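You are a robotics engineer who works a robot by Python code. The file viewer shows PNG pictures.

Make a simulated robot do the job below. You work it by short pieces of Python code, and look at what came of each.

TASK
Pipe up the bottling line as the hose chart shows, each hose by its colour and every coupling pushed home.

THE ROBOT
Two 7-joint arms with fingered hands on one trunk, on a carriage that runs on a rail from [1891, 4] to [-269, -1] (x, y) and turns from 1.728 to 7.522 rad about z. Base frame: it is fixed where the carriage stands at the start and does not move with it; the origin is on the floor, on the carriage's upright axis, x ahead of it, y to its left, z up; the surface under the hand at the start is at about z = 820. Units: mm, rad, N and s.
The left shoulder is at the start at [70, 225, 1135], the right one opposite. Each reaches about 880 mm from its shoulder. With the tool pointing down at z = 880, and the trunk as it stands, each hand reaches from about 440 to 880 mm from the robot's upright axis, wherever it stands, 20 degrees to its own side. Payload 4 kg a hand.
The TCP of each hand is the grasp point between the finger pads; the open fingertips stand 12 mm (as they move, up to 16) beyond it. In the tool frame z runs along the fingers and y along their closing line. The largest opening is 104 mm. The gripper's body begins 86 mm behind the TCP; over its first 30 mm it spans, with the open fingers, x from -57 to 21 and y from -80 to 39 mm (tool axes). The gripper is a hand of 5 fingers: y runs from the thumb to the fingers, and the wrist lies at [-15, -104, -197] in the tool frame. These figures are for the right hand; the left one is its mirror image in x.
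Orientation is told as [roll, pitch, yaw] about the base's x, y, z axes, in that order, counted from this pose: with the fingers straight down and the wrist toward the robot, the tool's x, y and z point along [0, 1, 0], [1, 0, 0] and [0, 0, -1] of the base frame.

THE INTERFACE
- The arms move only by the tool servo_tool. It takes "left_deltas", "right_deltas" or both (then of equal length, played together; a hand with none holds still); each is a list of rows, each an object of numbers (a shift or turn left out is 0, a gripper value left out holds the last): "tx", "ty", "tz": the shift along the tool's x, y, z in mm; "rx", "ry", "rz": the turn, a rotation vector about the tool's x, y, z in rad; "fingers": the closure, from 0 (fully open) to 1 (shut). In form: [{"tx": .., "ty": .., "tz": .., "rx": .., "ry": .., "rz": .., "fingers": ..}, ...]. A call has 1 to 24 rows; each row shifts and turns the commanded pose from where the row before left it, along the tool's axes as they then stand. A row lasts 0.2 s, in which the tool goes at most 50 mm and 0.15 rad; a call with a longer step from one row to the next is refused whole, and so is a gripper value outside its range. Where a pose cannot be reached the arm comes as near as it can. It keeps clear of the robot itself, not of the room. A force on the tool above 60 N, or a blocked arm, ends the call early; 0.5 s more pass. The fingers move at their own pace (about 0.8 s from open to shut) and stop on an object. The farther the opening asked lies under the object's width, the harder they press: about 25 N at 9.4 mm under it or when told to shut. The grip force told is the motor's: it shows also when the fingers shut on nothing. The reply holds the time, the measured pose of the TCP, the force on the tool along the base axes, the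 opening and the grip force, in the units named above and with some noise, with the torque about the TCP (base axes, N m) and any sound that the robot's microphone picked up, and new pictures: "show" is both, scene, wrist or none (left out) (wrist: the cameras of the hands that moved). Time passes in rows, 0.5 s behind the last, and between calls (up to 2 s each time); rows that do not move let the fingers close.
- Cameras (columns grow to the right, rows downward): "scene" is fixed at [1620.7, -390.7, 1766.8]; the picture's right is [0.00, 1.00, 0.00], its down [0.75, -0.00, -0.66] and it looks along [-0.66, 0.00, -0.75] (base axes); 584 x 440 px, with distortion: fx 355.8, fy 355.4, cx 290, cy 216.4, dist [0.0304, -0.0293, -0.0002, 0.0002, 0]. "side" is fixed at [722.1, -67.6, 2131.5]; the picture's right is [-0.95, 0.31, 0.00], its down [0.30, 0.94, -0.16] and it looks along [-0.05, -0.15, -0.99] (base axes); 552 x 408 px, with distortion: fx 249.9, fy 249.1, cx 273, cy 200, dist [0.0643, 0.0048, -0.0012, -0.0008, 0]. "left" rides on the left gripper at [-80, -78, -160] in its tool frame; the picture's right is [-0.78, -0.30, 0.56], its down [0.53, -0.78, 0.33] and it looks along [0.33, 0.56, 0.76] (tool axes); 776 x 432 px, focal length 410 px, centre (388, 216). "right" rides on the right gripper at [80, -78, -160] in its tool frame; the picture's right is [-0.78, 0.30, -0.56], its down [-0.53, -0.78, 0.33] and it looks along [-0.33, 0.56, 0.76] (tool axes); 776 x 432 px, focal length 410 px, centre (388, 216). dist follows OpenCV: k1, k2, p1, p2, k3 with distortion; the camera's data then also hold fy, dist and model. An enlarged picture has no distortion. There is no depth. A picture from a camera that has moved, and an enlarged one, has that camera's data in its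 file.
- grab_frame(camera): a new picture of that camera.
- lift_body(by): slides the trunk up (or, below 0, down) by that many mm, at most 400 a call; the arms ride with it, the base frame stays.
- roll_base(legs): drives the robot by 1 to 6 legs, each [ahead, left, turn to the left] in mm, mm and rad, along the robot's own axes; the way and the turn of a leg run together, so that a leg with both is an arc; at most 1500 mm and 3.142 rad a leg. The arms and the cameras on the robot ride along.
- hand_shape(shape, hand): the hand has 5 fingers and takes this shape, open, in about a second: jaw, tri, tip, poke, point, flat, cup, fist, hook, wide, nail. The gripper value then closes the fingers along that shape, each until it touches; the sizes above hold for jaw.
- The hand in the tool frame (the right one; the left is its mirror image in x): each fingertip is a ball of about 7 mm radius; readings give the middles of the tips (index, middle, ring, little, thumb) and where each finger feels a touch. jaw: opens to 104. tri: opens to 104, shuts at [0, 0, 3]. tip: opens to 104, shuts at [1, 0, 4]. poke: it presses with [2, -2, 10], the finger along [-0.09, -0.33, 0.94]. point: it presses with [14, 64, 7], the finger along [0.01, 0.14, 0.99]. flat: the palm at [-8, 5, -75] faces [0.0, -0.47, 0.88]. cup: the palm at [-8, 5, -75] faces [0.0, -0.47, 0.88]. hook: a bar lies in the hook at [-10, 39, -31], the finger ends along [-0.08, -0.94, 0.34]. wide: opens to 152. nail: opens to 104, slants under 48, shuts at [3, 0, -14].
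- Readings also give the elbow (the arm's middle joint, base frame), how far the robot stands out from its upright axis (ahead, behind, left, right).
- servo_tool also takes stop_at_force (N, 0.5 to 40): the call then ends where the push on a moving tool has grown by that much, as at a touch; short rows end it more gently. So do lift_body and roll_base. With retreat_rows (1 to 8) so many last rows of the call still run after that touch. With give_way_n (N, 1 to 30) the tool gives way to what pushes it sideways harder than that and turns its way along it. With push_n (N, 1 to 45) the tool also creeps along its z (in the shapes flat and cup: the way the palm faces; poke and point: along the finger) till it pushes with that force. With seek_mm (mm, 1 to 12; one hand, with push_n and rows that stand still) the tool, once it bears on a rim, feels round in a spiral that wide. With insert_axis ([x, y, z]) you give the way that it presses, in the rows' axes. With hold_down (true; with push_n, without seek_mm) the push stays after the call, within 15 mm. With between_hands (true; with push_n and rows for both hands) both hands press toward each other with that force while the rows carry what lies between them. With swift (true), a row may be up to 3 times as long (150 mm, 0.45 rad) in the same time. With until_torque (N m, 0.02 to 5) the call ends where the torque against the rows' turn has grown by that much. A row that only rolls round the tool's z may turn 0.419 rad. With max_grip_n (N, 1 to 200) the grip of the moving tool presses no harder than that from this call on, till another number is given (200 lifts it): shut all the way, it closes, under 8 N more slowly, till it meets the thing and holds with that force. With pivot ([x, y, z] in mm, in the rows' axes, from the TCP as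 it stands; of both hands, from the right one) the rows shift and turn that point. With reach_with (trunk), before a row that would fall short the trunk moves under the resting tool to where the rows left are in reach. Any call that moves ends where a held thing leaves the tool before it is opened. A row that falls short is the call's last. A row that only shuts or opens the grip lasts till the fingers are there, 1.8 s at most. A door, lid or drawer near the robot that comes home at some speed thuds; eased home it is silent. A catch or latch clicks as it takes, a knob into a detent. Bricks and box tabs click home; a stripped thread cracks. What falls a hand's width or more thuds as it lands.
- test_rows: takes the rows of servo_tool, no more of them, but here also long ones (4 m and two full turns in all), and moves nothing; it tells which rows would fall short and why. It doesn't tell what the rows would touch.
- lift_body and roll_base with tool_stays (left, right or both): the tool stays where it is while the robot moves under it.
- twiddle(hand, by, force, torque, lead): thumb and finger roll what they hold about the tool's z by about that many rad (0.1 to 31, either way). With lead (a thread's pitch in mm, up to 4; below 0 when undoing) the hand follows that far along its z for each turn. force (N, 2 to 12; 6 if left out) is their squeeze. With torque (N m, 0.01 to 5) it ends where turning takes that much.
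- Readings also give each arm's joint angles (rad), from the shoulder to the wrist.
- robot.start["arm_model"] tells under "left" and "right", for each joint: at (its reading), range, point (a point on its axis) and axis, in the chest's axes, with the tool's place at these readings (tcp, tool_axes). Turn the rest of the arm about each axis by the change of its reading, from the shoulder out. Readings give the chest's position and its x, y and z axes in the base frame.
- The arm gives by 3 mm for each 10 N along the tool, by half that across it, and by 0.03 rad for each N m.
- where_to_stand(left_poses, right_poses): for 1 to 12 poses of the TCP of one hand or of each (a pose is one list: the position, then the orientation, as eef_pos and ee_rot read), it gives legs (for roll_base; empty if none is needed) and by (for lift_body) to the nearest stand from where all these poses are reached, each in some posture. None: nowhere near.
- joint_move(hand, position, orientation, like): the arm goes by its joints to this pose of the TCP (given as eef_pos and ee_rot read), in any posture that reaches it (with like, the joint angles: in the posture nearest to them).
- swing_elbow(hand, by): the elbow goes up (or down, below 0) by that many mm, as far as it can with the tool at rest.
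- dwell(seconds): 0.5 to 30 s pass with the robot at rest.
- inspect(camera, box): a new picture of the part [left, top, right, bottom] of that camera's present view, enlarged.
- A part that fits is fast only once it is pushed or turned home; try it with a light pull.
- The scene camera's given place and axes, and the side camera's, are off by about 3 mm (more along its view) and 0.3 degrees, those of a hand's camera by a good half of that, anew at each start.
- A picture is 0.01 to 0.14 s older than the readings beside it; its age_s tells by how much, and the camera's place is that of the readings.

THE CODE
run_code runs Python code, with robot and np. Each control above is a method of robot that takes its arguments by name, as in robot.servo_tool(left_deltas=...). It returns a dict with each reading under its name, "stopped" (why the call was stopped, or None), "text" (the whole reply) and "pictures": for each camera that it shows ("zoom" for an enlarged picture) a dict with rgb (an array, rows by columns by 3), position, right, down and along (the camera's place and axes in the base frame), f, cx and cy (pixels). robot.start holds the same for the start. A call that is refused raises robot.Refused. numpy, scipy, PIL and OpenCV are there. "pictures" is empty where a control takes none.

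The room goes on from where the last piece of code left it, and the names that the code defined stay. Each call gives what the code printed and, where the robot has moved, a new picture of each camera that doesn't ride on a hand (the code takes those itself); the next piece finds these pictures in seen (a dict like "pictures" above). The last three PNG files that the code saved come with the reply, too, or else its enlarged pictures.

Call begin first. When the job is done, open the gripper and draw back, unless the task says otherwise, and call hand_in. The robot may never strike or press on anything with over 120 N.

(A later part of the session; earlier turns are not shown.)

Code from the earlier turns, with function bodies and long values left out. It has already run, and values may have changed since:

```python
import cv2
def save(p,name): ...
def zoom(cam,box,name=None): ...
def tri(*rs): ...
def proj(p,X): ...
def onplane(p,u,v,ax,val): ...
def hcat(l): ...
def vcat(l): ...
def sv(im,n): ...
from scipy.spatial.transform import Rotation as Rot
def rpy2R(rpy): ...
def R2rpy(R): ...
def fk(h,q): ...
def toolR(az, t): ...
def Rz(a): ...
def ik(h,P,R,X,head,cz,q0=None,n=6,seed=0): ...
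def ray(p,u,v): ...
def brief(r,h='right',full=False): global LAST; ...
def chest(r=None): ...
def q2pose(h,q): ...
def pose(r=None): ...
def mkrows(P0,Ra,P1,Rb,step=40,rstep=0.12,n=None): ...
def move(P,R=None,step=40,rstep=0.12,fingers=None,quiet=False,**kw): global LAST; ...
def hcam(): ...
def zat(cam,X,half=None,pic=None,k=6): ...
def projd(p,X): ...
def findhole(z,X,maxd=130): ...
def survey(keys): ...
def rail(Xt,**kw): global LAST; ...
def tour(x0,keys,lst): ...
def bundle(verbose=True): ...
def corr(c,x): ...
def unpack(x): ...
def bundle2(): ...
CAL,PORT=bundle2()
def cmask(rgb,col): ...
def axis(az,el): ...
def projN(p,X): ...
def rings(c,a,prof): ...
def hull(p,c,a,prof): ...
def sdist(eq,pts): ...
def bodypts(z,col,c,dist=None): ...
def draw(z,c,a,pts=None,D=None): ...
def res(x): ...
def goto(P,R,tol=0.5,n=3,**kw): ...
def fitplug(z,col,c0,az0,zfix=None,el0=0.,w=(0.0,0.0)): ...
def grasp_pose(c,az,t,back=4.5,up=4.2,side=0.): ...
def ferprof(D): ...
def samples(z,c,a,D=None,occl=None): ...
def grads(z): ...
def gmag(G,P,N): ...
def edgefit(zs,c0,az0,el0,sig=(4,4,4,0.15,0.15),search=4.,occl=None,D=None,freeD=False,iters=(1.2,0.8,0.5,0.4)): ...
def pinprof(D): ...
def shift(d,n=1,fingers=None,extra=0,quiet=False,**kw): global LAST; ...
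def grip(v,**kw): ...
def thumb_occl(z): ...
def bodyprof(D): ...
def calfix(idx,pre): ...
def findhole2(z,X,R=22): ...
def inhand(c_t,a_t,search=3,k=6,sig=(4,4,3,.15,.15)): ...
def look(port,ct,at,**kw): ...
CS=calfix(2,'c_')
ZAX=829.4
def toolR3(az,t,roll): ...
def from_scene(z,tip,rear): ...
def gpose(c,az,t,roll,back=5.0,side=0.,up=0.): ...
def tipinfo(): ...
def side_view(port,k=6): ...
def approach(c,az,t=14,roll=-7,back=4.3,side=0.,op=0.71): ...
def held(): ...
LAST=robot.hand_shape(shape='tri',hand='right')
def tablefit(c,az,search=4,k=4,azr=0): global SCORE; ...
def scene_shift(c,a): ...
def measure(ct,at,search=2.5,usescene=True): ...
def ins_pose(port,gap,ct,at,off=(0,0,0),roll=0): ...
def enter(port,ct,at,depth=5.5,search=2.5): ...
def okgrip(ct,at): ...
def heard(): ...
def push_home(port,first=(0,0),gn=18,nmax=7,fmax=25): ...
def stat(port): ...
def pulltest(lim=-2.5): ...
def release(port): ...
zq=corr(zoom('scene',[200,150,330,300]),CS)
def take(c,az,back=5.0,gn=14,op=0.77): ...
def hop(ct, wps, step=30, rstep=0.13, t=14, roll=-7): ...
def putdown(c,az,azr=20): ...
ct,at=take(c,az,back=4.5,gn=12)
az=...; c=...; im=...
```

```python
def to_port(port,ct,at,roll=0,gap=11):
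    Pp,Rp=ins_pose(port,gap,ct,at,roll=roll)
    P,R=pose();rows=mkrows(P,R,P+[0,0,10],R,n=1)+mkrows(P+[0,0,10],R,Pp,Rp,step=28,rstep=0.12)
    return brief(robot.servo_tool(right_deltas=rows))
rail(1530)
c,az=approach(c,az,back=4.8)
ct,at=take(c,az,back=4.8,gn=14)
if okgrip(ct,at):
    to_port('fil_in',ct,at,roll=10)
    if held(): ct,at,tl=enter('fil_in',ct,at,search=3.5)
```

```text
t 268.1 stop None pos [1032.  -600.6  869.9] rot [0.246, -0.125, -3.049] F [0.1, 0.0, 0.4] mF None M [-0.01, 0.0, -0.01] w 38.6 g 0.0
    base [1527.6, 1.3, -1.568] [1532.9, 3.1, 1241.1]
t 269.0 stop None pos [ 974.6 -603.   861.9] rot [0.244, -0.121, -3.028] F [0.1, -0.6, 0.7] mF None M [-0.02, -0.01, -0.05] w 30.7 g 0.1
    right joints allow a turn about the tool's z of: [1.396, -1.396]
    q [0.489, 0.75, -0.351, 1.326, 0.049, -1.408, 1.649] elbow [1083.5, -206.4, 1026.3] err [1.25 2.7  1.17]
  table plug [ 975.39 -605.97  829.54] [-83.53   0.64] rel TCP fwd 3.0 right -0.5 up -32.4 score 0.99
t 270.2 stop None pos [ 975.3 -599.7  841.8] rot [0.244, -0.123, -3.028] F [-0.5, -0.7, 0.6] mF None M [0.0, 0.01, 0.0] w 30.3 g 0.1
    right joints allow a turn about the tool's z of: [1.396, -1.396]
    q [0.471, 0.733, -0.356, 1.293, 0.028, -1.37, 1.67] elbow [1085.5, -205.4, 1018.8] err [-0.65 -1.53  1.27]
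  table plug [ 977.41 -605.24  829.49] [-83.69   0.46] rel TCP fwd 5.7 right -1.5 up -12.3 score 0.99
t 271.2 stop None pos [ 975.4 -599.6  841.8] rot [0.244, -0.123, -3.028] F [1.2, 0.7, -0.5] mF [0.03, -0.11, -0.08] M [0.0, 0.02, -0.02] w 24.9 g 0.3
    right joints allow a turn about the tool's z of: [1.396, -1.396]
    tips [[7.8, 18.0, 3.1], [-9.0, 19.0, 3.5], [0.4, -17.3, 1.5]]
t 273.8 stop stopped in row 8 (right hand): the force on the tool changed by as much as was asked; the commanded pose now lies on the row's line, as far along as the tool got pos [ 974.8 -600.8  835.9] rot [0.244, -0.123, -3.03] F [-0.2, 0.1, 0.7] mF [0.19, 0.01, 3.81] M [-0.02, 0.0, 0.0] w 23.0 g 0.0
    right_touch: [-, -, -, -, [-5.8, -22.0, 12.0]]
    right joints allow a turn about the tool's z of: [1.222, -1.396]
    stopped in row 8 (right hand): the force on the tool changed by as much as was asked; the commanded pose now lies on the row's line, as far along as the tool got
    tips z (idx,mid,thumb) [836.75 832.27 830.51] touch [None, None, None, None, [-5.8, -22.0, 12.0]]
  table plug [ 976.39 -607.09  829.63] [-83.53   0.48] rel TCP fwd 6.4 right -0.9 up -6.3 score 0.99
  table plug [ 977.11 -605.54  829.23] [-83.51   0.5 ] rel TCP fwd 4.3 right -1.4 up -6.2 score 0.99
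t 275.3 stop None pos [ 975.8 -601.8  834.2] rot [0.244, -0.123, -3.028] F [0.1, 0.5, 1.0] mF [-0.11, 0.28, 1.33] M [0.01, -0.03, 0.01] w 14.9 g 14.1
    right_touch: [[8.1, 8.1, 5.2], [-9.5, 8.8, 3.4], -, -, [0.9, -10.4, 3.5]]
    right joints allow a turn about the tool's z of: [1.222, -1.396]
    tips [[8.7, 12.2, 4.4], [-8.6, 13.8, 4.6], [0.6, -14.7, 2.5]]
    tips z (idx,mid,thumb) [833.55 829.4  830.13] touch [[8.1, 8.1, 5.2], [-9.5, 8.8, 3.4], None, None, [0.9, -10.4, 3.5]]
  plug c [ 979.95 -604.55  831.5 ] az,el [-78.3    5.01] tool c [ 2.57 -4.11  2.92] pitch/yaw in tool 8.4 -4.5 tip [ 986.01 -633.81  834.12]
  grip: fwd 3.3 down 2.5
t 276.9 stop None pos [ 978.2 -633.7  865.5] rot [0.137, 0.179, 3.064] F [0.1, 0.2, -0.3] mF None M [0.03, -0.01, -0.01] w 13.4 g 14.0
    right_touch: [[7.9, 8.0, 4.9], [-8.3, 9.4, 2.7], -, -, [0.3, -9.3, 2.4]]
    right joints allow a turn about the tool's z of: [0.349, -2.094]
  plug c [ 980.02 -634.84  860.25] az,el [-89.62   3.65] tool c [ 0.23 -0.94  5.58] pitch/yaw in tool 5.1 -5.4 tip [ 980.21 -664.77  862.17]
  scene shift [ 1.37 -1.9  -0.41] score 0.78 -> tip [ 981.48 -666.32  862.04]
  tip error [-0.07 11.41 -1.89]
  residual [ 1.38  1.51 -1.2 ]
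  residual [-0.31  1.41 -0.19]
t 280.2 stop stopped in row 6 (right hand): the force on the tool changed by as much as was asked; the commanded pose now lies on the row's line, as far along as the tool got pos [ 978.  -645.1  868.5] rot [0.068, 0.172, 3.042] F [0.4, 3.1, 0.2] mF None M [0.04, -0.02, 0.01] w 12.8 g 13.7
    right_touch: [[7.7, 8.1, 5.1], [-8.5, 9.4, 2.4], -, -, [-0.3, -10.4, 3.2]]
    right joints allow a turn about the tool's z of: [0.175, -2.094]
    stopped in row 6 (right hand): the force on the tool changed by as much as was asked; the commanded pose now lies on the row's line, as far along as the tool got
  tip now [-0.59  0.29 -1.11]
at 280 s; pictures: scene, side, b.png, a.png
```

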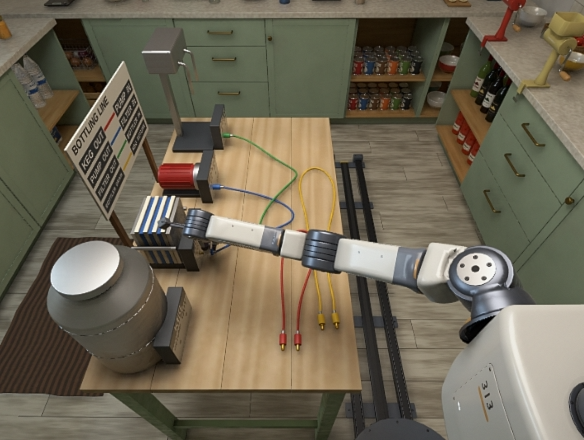

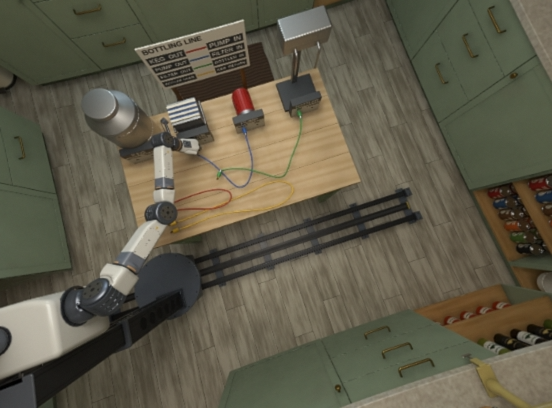

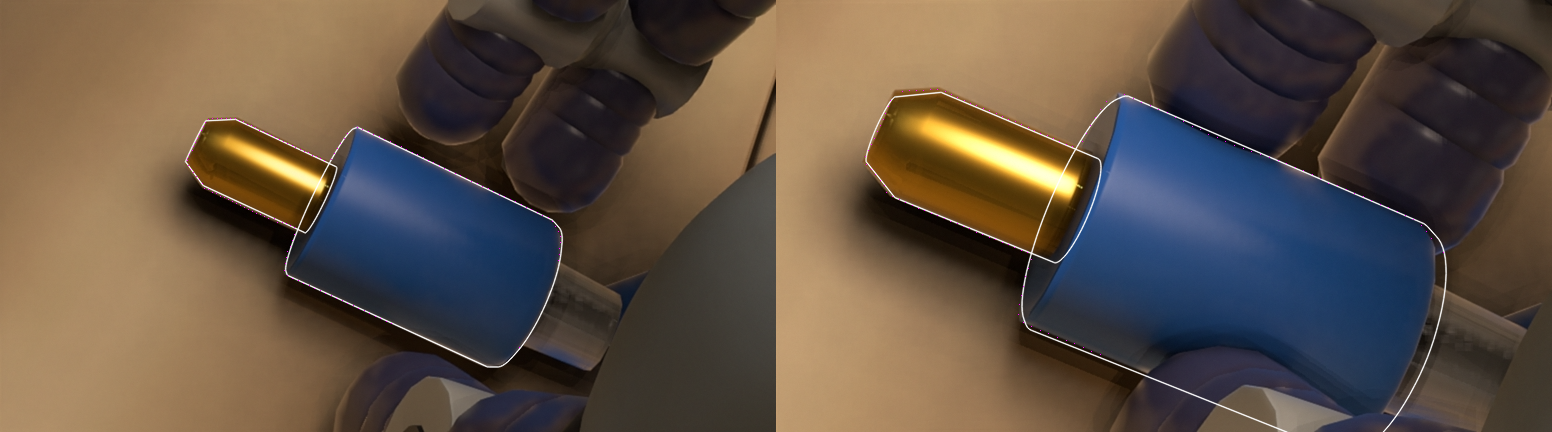

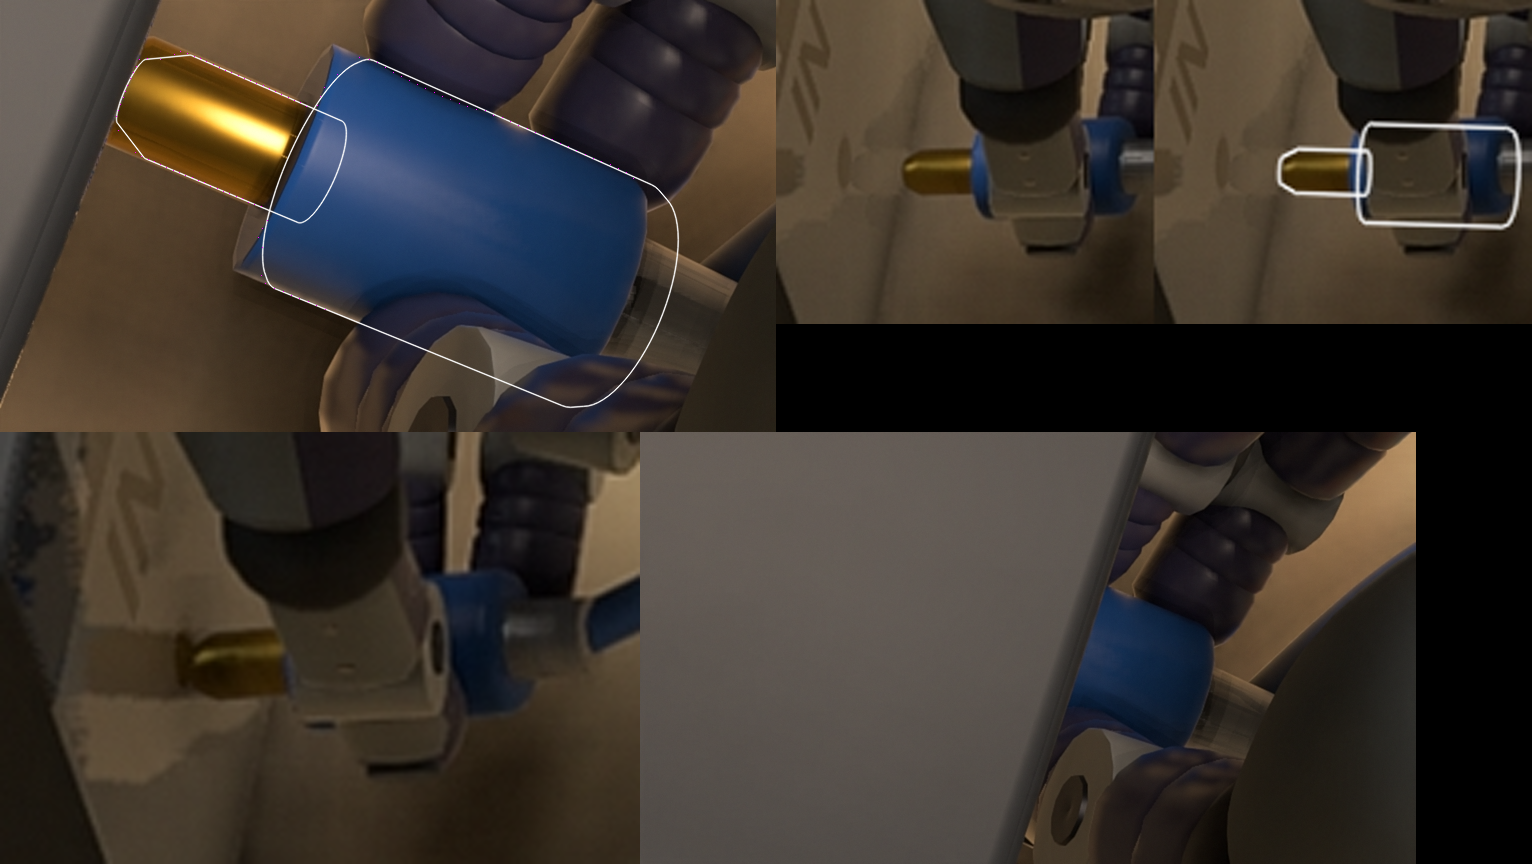

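```python
def occl_all(z):
    f=thumb_occl(z);o=z['position']
    def g(Q):
        m=f(Q)
        if o[1]<-676:
            d=z['along'][None]+np.outer((Q[:,0]-z['cx'])/z['f'],z['right'])+np.outer((Q[:,1]-z['cy'])/z['f'],z['down'])
            s=(938-o[2])/d[:,2];X=o+d*s[:,None]
            m=m|((X[:,1]<-676)&np.any([np.abs(X[:,0]-xc)<80 for xc in (343.4,653.7,943.5,1223.2)],0))
        return m
    return g
def inhand(c_t,a_t,search=3,k=6,sig=(3,3,2,.12,.08),starts=(-4,0,4)):
    P,R=pose();c0=P+R@c_t;a=R@a_t
    z=corr(zat('right',c0+a*5,k=k),CAL);G_=grads(z);oc=occl_all(z);best=None
    for de in starts:
        x,D,ims,sd=edgefit([z],c0,np.arctan2(a[1],a[0]),np.arcsin(a[2])+np.radians(de),sig=sig,search=search,occl=occl_all,iters=(1.5,1.0,0.6,0.4))
        S=samples(z,x[:3],axis(x[3],x[4]),None,oc);sc=np.minimum(gmag(G_,np.vstack([s[0] for s in S]),np.vstack([s[1] for s in S])),0.05).mean()/0.05
        if best is None or sc>best[0]: best=(sc,x,ims)
    sc,x,ims=best;global SCORE;SCORE=sc
    a=axis(x[3],x[4]);ct=R.T@(x[:3]-P);at=R.T@a
    print('  plug c',x[:3],'az,el',np.degrees(x[3:]),'tool c',ct,'pitch/yaw in tool %.1f %.1f'%(np.degrees(np.arctan2(at[2],at[0])),np.degrees(np.arcsin(at[1]))),'tip',x[:3]+a*30,'score %.2f'%sc)
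    return ct,at,ims[0],z
ct=np.array([2.8,-1.5,5.5]);at=np.array([np.cos(.23),-0.03,np.sin(.23)]);at/=np.linalg.norm(at)
Pp,Rp=ins_pose('fil_in',14,ct,at,roll=10)
P,R=pose();brief(robot.servo_tool(right_deltas=mkrows(P,R,P+[0,10,0],R,n=1)+mkrows(P+[0,10,0],R,Pp,Rp)))
ct,at,tip,a,im=measure(ct,at,3);sv(im,'a.png')
```

```text
t 281.3 stop None pos [ 978.6 -630.8  867.8] rot [0.221, 0.173, 3.11] F [-0.2, -0.4, -0.9] mF None M [0.04, -0.03, 0.0] w 12.7 g 13.9
    right_touch: [[8.4, 7.7, 4.8], [-7.8, 9.5, 3.4], -, -, [-0.1, -9.8, 2.2]]
    right joints allow a turn about the tool's z of: [0.698, -2.269]
  plug c [ 982.01 -634.56  862.38] az,el [-89.34   0.12] tool c [ 2.26 -2.54  6.6 ] pitch/yaw in tool 13.0 -2.5 tip [ 982.36 -664.56  862.45] score 0.89
  scene shift [-0.   -1.21  0.36] score 0.95 -> tip [ 982.67 -665.45  863.27]
at 281 s; pictures: scene, side, a.png
```

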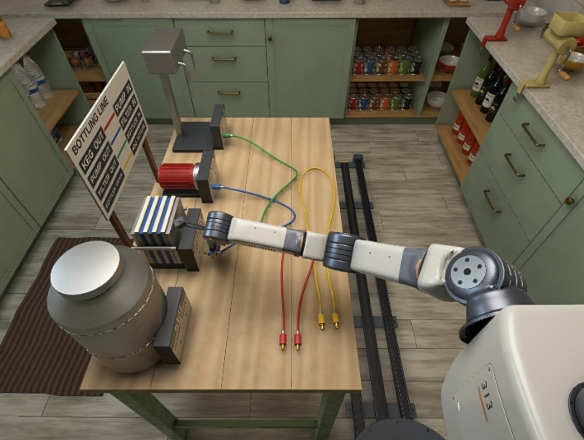

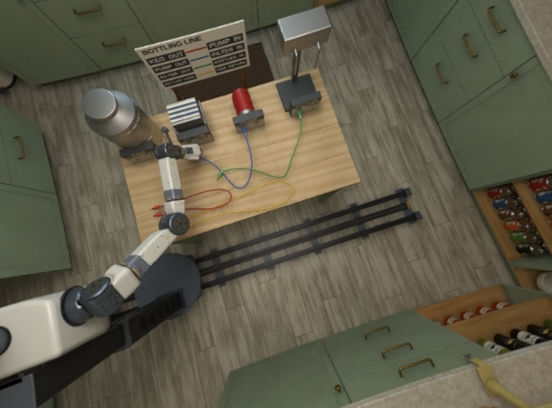

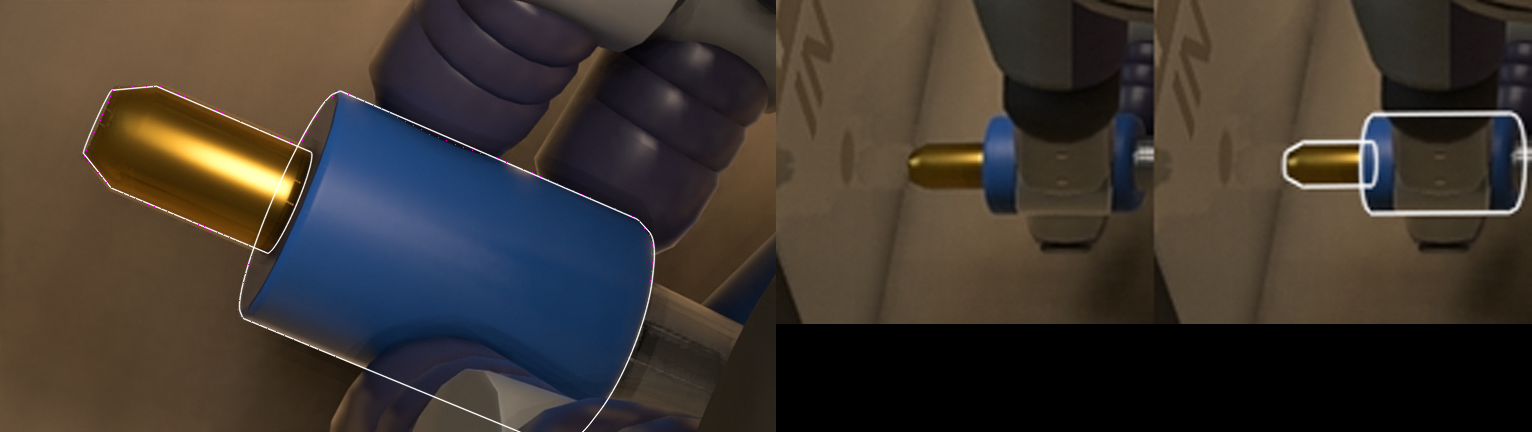

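```python
def enter2(port,tip,a,depth=5.5):
    P,R=pose();w=np.cross(a,[0,-1,0]);Rn=Rot.from_rotvec(w).as_matrix()@R
    tl=R.T@(tip-P);goal=PORT[port]+[0,3.5,0]
    move(goal-Rn@tl,Rn,quiet=True)
    P,R=pose();e=goal-(P+R@tl);print('  residual',e)
    if np.hypot(e[0],e[2])>1.0:
        shift([e[0]*.8,0,e[2]*.8],quiet=True);P,R=pose();e=goal-(P+R@tl);print('  residual',e)
    shift([e[0]*.5,-(3.5+depth)+e[1]-0.5,e[2]*.5],n=5,extra=2,stop_at_force=4.5)
    P,R=pose();d=P+R@tl-PORT[port];print('  tip now',d)
    return tl,d
def push_home(port,tl,gn=18,nmax=7,fmax=22,bias=(0,0)):
    ims=[side_view(port)];F=np.zeros(3)
    for i in range(nmax):
        P,R=pose();d=P+R@tl-PORT[port]
        lat=np.clip(-(d[[0,2]]-bias)*0.6+F[[0,2]]*0.25+[0.4,-0.1],-2,2)
        shift([lat[0],-4,lat[1]],n=2,extra=2,stop_at_force=14,max_grip_n=gn,quiet=True)
        F=np.array(LAST.get('right_mean force') or LAST['right_contact_force']);P,R=pose()
        print('  push tip',P+R@tl-PORT[port],'F',F,'w',LAST['right_gripper_width'],'g',LAST['right_gripper_force'],heard())
        ims.append(side_view(port))
        if heard() or F[1]>fmax or LAST['right_gripper_width']<7 or (LAST['stopped'] and 'left the tool' in LAST['stopped']): break
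    ims=[cv2.resize(i,None,fx=.75,fy=.75) for i in ims]
    sv(vcat([hcat(ims[i:i+3]) for i in range(0,len(ims),3)]),'a.png');return bool(heard())
tl,d=enter2('fil_in',tip,a)
if d[1]<-2.5: push_home('fil_in',tl)
else: sv(side_view('fil_in'),'a.png')
```

```text
residual [-0.06 -0.05 -0.18]
t 283.6 stop None pos [ 976.4 -649.5  868.3] rot [0.222, 0.174, 3.104] F [0.2, 3.4, 0.8] mF [-0.17, 2.74, 0.64] M [-0.01, 0.0, 0.04] w 13.6 g 14.2
    right_touch: [[8.2, 8.4, 4.6], [-8.1, 8.6, 3.8], -, -, [-0.1, -10.7, 3.1]]
    right joints allow a turn about the tool's z of: [0.524, -2.094]
  tip now [-1.29 -6.46 -0.12]
  push tip [ 1.17 -8.76  1.8 ] F [-0.55  4.03  0.25] w 12.8 g 17.7 []
  push tip [  1.37 -12.76   0.8 ] F [-0.39  5.57  1.83] w 12.5 g 17.7 []
  push tip [ -0.55 -12.95  -0.04] F [ 0.97 11.29  3.22] w 12.4 g 18.3 []
  push tip [ -0.1  -14.84   1.19] F [ 0.08 13.93  1.85] w 12.5 g 18.0 []
  push tip [  0.32 -18.66  -0.08] F [-0.03 15.25  3.31] w 12.9 g 18.4 ['heard: snap']
at 289 s; pictures: scene, side, a.png
```

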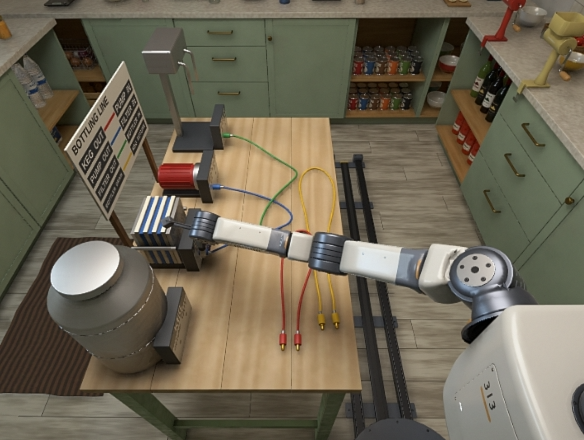

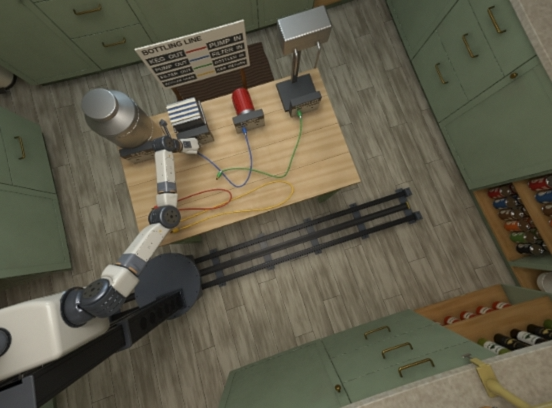

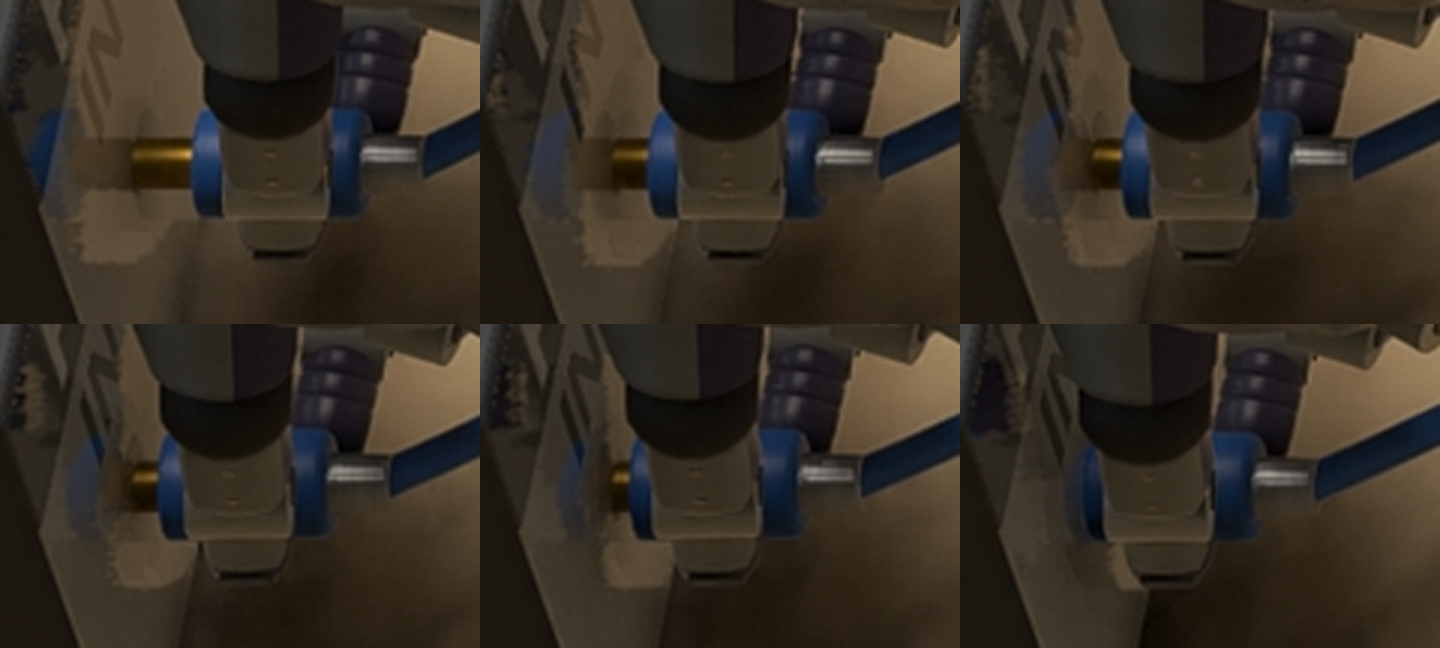

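```python
im=release('fil_in')
move([1100,-560,960],toolR3(np.radians(-60),14,0),quiet=True)
move([800,-560,1000],toolR3(np.radians(-60),14,0),quiet=True)
zq=corr(zoom('scene',[200,180,330,300]),CS)
sv(vcat([im,cv2.resize(zq['rgb'],None,fx=2,fy=2,interpolation=cv2.INTER_CUBIC)]),'a.png')
```

```text
pull [978.5, -660.8, 869.4] [-1.66, 8.35, 3.12] []
    pull [978.9, -660.1, 868.9] [-0.59, 1.91, 1.38] []
    pull [979.7, -659.0, 870.3] [-0.6, -2.32, 2.24] []
    pull [979.7, -658.9, 870.2] [-1.04, -4.57, 1.68] []
t 293.9 stop None pos [ 979.7 -659.4  870.4] rot [0.227, 0.171, 3.103] F [0.4, 0.0, -0.3] mF [-0.32, -0.12, -0.12] M [0.0, 0.01, 0.0] w 36.5 g 0.1
    right joints allow a turn about the tool's z of: [0.349, -2.094]
    tips [[8.6, 25.2, 3.4], [-9.1, 24.9, 4.0], [0.4, -25.8, 3.4]]
t 296.2 stop None pos [ 979.3 -645.3  913.7] rot [0.216, 0.171, 3.102] F [-0.3, 0.3, 0.5] mF None M [0.0, 0.01, 0.0] w 36.5 g 0.0
    right joints allow a turn about the tool's z of: [0.698, -2.269]
t 297.0 stop None pos [ 980.8 -611.   943.2] rot [0.22, 0.171, 3.103] F [0.0, 0.0, 0.3] mF None M [0.02, 0.0, 0.0] w 36.5 g 0.1
    right joints allow a turn about the tool's z of: [1.047, -2.618]
at 301 s; pictures: scene, side, a.png
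```

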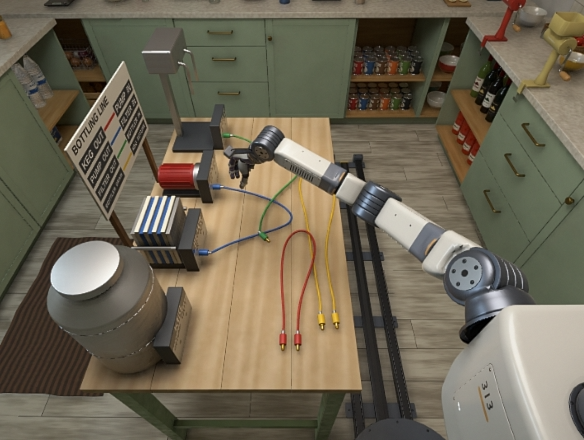

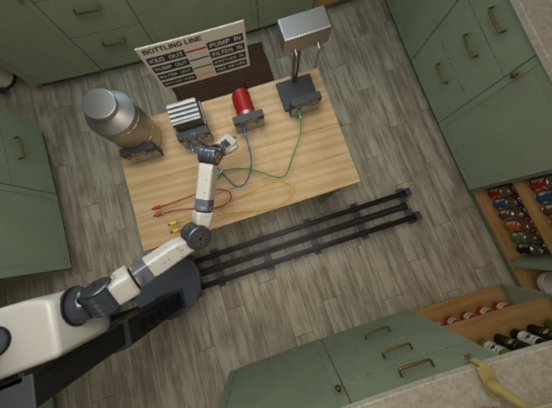

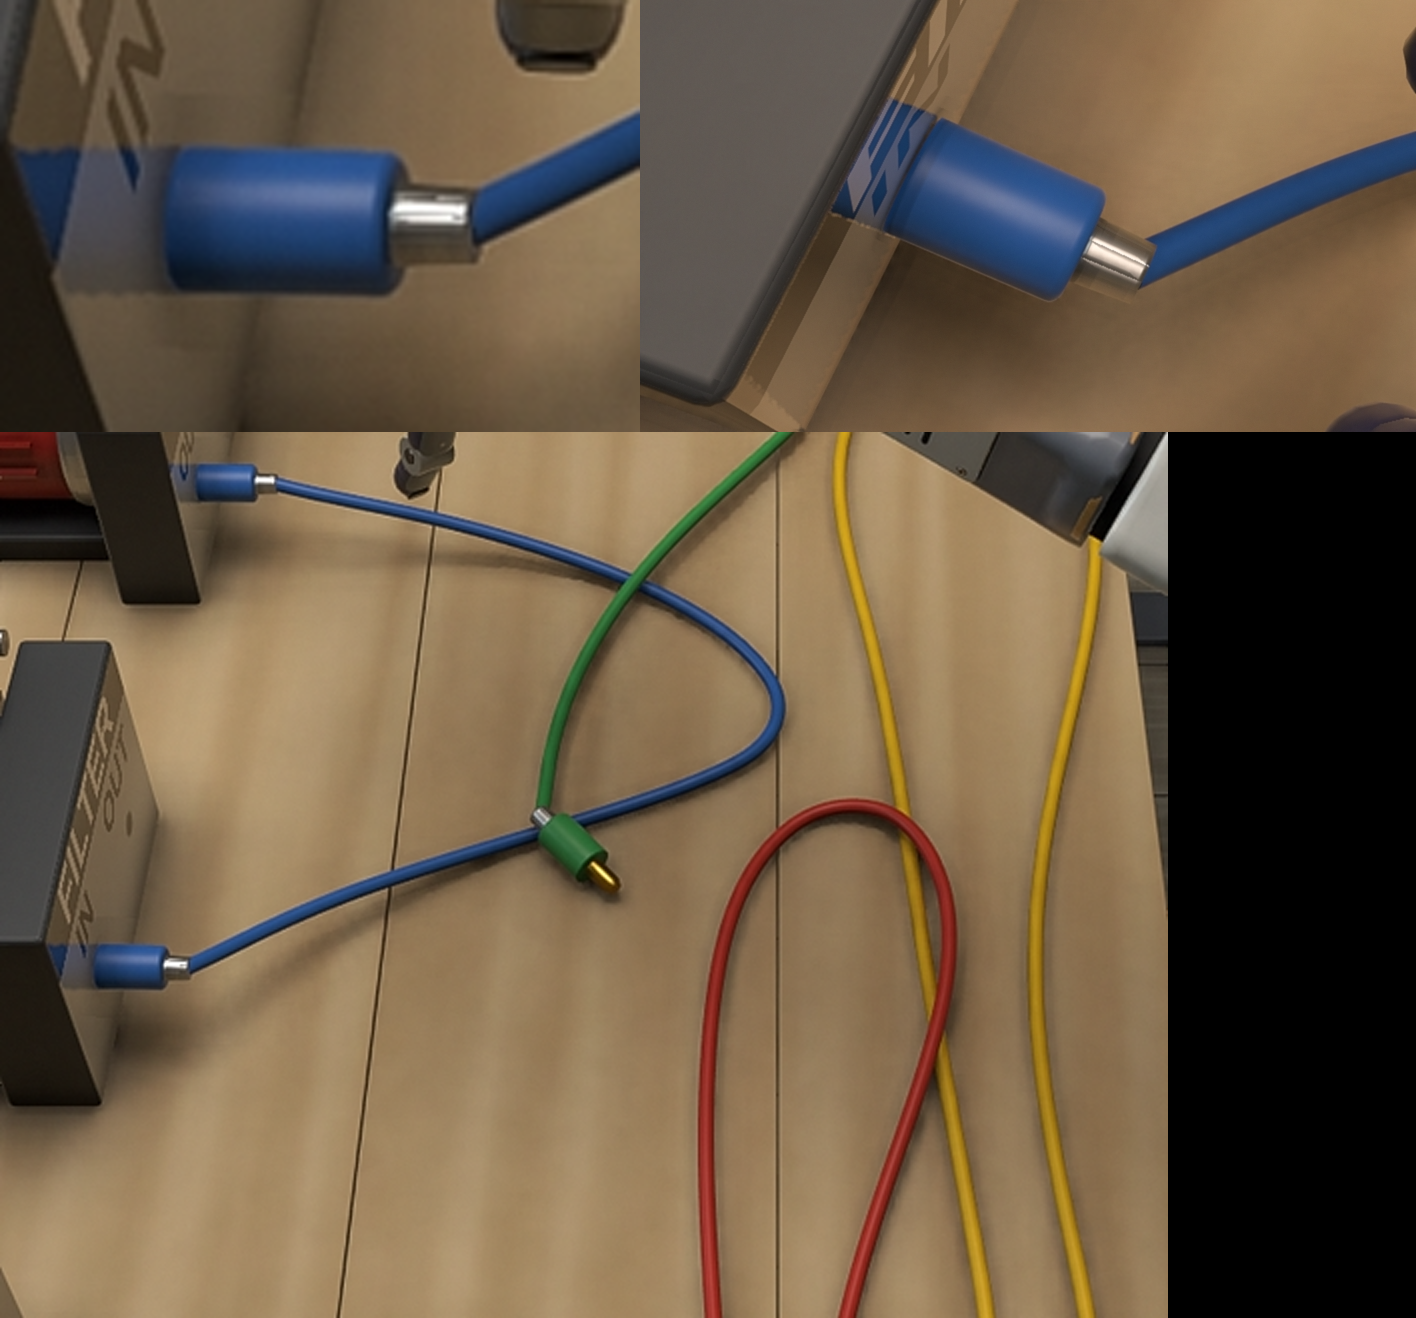

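```python
c,az=from_scene(zq,(619/2,(890-432)/2),(536/2,(812-432)/2));print(c,np.degrees(az))
for uv in [(480,848),(530,833),(600,814),(650,798)]: print(onplane(zq,uv[0]/2,(uv[1]-432)/2,2,824.5))
rail(1380)
move([c[0]-22,c[1]-20,885],toolR3(az,10,-7))
z=corr(zat('right',c,k=3),CAL);best=[]
for el in (0,-8,-16):
    for da in (-8,0,8):
        x,D,ims,sd=edgefit([z],c+[0,0,2],az+np.radians(da),np.radians(el),sig=(5,5,3,.15,.1),search=7,occl=thumb_occl)
        S=samples(z,x[:3],axis(x[3],x[4]),None,thumb_occl(z));sc=np.minimum(gmag(grads(z),np.vstack([s[0] for s in S]),np.vstack([s[1] for s in S])),0.06).mean()/0.06
        best.append((sc,x,ims[0]))
best.sort(key=lambda a:-a[0])
for b in best[:4]: print(b[0],b[1][:3],np.degrees(b[1][3:]))
x=best[0][1]
zsn=corr(zat('scene',c),CS)
sv(hcat([best[0][2],draw(zsn,x[:3],axis(*x[3:]))]),'a.png')
```

```text
len 59.54967675648255
[ 891.57 -485.8   829.4 ] 41.7147029787912
[ 888.69 -528.21  824.5 ]
[ 880.05 -506.06  824.5 ]
[ 868.99 -474.65  824.5 ]
[ 859.57 -452.03  824.5 ]
t 302.9 stop None pos [ 653.  -557.7 1000.1] rot [0.246, 0.002, -2.621] F [-1.0, 0.2, -1.0] mF None M [0.03, -0.02, -0.01] w 36.5 g 0.0
    base [1384.7, -1.4, -1.566] [1386.0, 2.5, 1241.4]
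t 306.2 stop None pos [ 867.8 -507.6  885.7] rot [0.176, -0.124, -0.842] F [-0.4, 0.2, 0.2] mF None M [-0.02, 0.0, 0.0] w 36.5 g 0.0
    right joints allow a turn about the tool's z of: [3.84, -0.873]
    q [0.342, 0.916, 0.068, 1.08, 1.578, -1.459, -1.112] elbow [890.0, -155.4, 1054.7] err [ 1.77  1.8  -0.7 ]
1.0000000000000002 [ 892.17 -487.48  829.56] [42.97 -5.7 ]
1.0000000000000002 [ 892.18 -487.49  829.53] [43.03 -5.58]
1.0000000000000002 [ 892.18 -487.49  829.52] [43.06 -5.52]
1.0000000000000002 [ 892.1  -487.43  829.73] [42.75 -6.17]
at 306 s; pictures: scene, side, a.png
```

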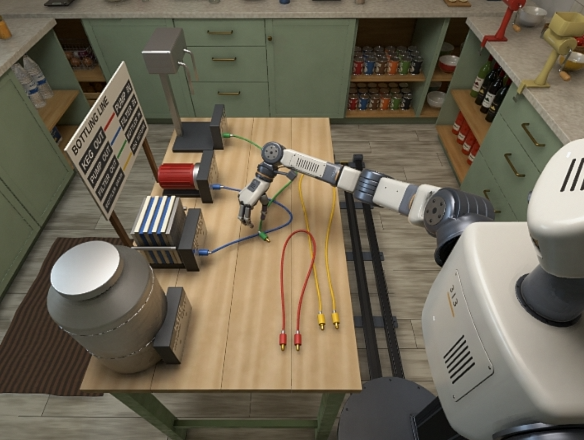

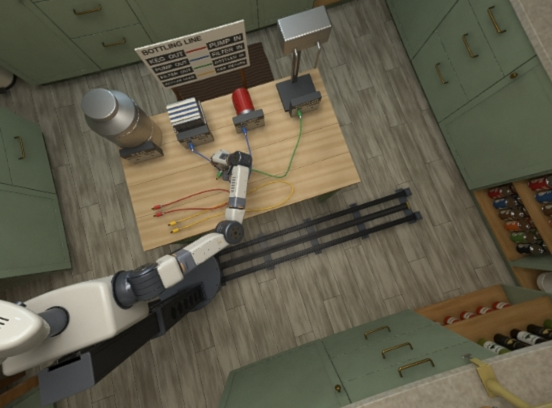

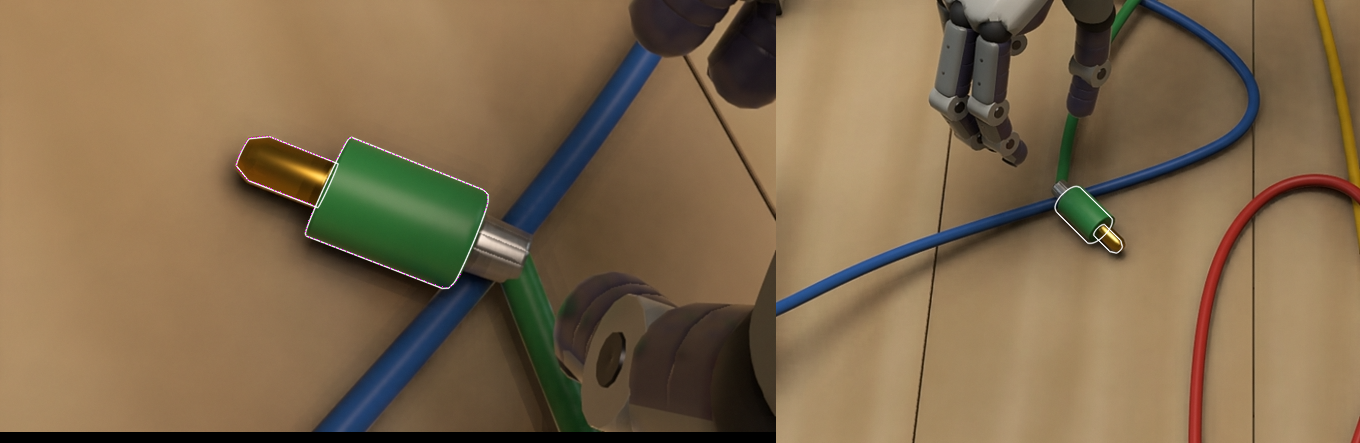

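```python
def tablefit(c,az,search=4,k=4,azr=0,el=0.,zc=None):
    z=corr(zat('right',c+axis(az,0)*3,k=k),CAL);best=None;G_=grads(z);oc=occl_all(z)
    for da in np.radians(np.arange(-azr,azr+1,10)):
        x,D,ims,sd=edgefit([z],np.r_[c[:2],zc or ZAX-0.4],az+da,EL,sig=(4,4,.7,.15,.02),search=search,occl=occl_all)
        S=samples(z,x[:3],axis(x[3],x[4]),None,oc);sc=np.minimum(gmag(G_,np.vstack([s[0] for s in S]),np.vstack([s[1] for s in S])),0.06).mean()/0.06
        if best is None or sc>best[0]: best=(sc,x,ims)
    sc,x,ims=best
    P,R=pose();f=axis(x[3],0);s=np.cross(f,[0,0,1.])
    print('  table plug',x[:3],np.degrees(x[3:]),'rel TCP fwd %.1f right %.1f up %.1f'%((x[:3]-P)@f,(x[:3]-P)@s,x[2]-P[2]),'score %.2f'%sc)
    global SCORE;SCORE=sc
    return x[:3],x[3],ims[0]
def take(c,az,back=5.0,gn=14,op=0.77):
    for i in range(2):
        P,R=pose();f=axis(az,0);s=np.cross(f,[0,0,1.]);e=(c-P)@f-back;l=(c-P)@s+0.6
        if abs(l)<1.3: break
        shift(f*e*0.7+s*l*.8,quiet=True);c,az,im=tablefit(c,az,search=1.5)
    grip(op)
    for i in range(3):
        P,R=pose();T=np.array(LAST['right_fingertips'])[[1,4]];low=(P+T@R.T)[:,2].min()
        F=LAST.get('right_mean force') or LAST['right_contact_force']
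        if low<829.3 or (i>0 and LAST.get('right_touch') and F[2]>1.5): break
        d=low-828.3;shift([0,0,-d],n=int(np.ceil(d/2)),extra=2,stop_at_force=4.5,quiet=True);tipinfo()
    for i in range(4):
        c,az,im=tablefit(c,az,search=1.5)
        P,R=pose();f=axis(az,0);e=(c-P)@f-back
        if abs(e)<0.7 or i==3: break
        shift(f*e*1.1,quiet=True)
    grip(1.0,max_grip_n=gn);tipinfo()
    P,R=pose();ct=R.T@(np.r_[c[:2],ZAX]-P);at=R.T@axis(az,EL)
    ct,at,im1,_=inhand(ct,at,search=2.5,sig=(3,3,.7,.1,.015),starts=(0,))
    sv(hcat([im,im1]),'b.png');return ct,at
EL=np.radians(-6)
c,az=approach(x[:3],x[3],t=9,roll=-5,back=-1.5)
ct,at=take(c,az,back=-1.5,gn=12)
```

```text
t 307.1 stop None pos [ 894.1 -486.2  861.6] rot [0.159, -0.083, -0.831] F [0.0, -0.1, -0.8] mF None M [-0.01, -0.04, -0.04] w 28.5 g 0.1
    right joints allow a turn about the tool's z of: [2.443, -1.92]
    q [0.185, 0.904, 0.105, 1.246, 1.557, -1.393, -1.052] elbow [889.8, -130.6, 1039.3] err [-0.57 -0.54  1.26]
  table plug [ 891.26 -487.3   829.29] [43.63 -5.16] rel TCP fwd -2.8 right -1.2 up -32.3 score 0.99
t 308.4 stop None pos [ 893.  -486.4  843.1] rot [0.154, -0.092, -0.802] F [0.1, 0.1, -0.4] mF None M [0.01, 0.0, 0.03] w 28.5 g 0.1
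    right joints allow a turn about the tool's z of: [2.618, -1.222]
    q [0.206, 0.88, 0.086, 1.185, 1.555, -1.391, -1.129] elbow [897.5, -134.8, 1034.6] err [-0.39 -0.14 -0.24]
  table plug [ 892.   -486.55  830.17] [43.89 -5.13] rel TCP fwd -0.8 right -0.6 up -12.9 score 0.99
t 309.3 stop None pos [ 893.  -486.4  843.1] rot [0.154, -0.092, -0.802] F [0.3, -0.2, 0.3] mF [-0.15, -0.2, -0.04] M [0.04, 0.02, 0.0] w 22.2 g 0.0
    right joints allow a turn about the tool's z of: [2.618, -1.222]
    tips [[8.3, 17.9, 4.0], [-8.6, 19.1, 3.8], [-0.6, -19.6, 3.3]]
    tips z (idx,mid,thumb) [833.43 831.   830.99] touch None
t 312.5 stop stopped in row 4 (right hand): the force on the tool changed by as much as was asked; the commanded pose now lies on the row's line, as far along as the tool got pos [ 892.4 -486.4  835.6] rot [0.152, -0.091, -0.8] F [-1.6, 0.1, 1.9] mF [-0.98, 0.28, 4.35] M [0.02, 0.04, 0.02] w 23.0 g 0.1
    right_touch: [-, -, -, -, [-5.8, -22.0, 11.7]]
    right joints allow a turn about the tool's z of: [2.618, -1.222]
    stopped in row 4 (right hand): the force on the tool changed by as much as was asked; the commanded pose now lies on the row's line, as far along as the tool got
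    tips z (idx,mid,thumb) [834.69 832.3  830.43] touch [None, None, None, None, [-5.8, -22.0, 11.7]]
  table plug [ 893.16 -485.91  830.31] [40.59 -4.75] rel TCP fwd 0.9 right 0.1 up -5.3 score 1.00
  table plug [ 891.69 -486.83  829.82] [40.51 -4.94] rel TCP fwd -2.2 right -0.3 up -5.2 score 1.00
  table plug [ 892.7  -486.85  829.59] [40.48 -4.92] rel TCP fwd -3.5 right 1.7 up -4.7 score 0.97
  table plug [ 891.59 -486.74  829.68] [40.43 -4.96] rel TCP fwd -1.4 right 1.0 up -4.3 score 0.96
t 315.3 stop None pos [ 891.7 -485.6  834.7] rot [0.153, -0.09, -0.8] F [-1.1, 0.0, 1.2] mF [0.18, -0.02, 1.5] M [-0.02, 0.01, -0.02] w 14.8 g 12.2
    right_touch: [[9.5, 9.1, 3.9], [-7.2, 8.0, 3.0], -, -, [0.4, -11.5, 3.4]]
    right joints allow a turn about the tool's z of: [2.618, -1.222]
    tips [[10.0, 13.9, 3.8], [-7.3, 13.0, 4.3], [1.6, -16.0, 2.5]]
    tips z (idx,mid,thumb) [833.73 830.53 831.04] touch [[9.5, 9.1, 3.9], [-7.2, 8.0, 3.0], None, None, [0.4, -11.5, 3.4]]
  plug c [ 891.72 -486.09  830.44] az,el [39.66 -5.34] tool c [-0.97 -0.02  4.17] pitch/yaw in tool 14.5 4.0 tip [ 914.71 -467.02  827.65] score 0.91
at 315 s; pictures: scene, side, a.png, b.png
```

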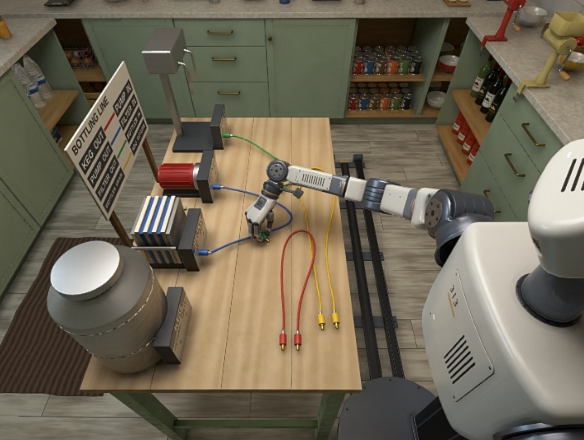

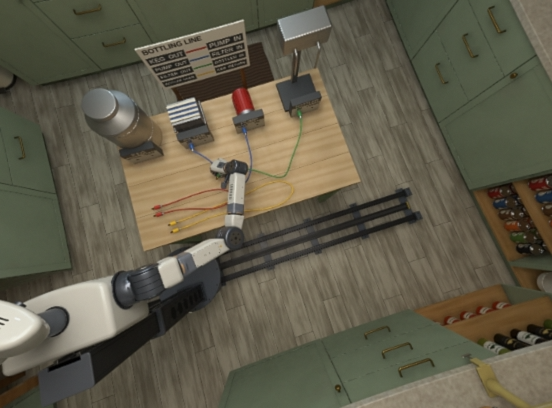

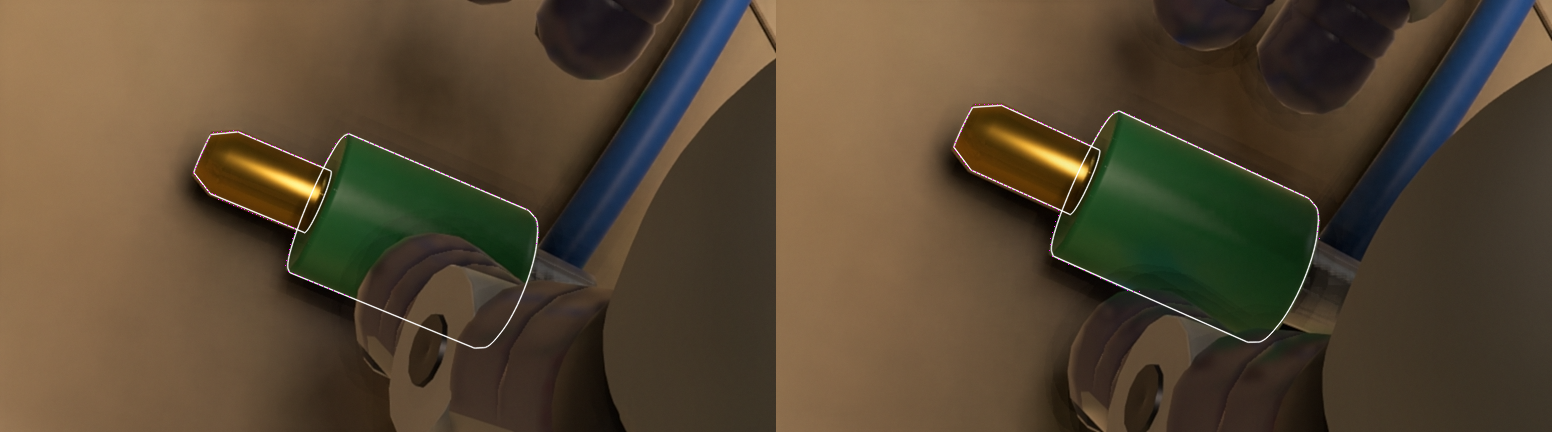

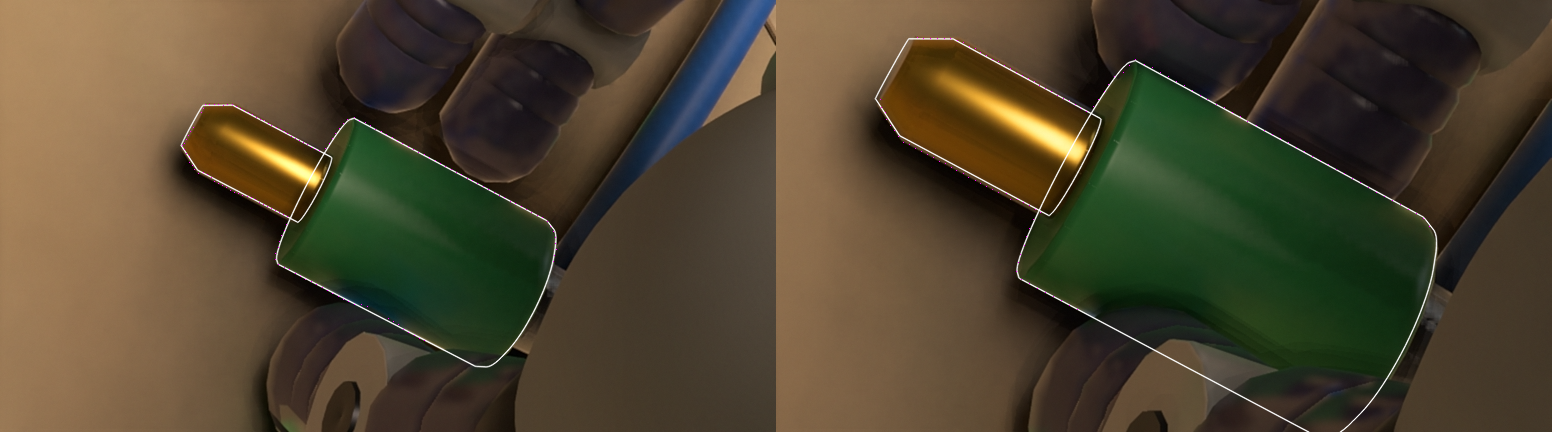

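```python
EL=0.
hop(ct,[(891,-487,24,40),(858,-535,24,0),(865,-575,10,-45),(888,-605,4,-84)])
c,az,im=putdown([888,-605],-88,azr=30)
sv(hcat([im,zoom('scene',[190,130,340,290])['rgb']]),'a.png')
```

```text
t 319.8 stop None pos [ 889.5 -604.7  837. ] rot [0.249, -0.119, -3.033] F [-0.9, -0.5, -0.4] mF None M [0.01, -0.02, -0.01] w 14.6 g 11.8
    right_touch: [[8.9, 8.9, 4.1], [-8.7, 7.6, 1.6], -, -, [0.3, -10.9, 3.3]]
    right joints allow a turn about the tool's z of: [1.571, -3.316]
t 321.9 stop None pos [ 888.9 -604.3  836.7] rot [0.247, -0.118, -3.034] F [0.0, -0.1, 0.5] mF [-0.17, 0.18, -0.04] M [0.0, 0.0, -0.03] w 39.4 g 0.1
    right joints allow a turn about the tool's z of: [1.571, -3.142]
    tips [[9.1, 26.1, 4.3], [-8.2, 26.8, 3.1], [0.1, -28.1, 3.8]]
  table plug [ 883.49 -614.34  829.1 ] [-122.71    0.21] rel TCP fwd 10.9 right -1.1 up -38.3 score 0.28
at 323 s; pictures: scene, side, a.png
```

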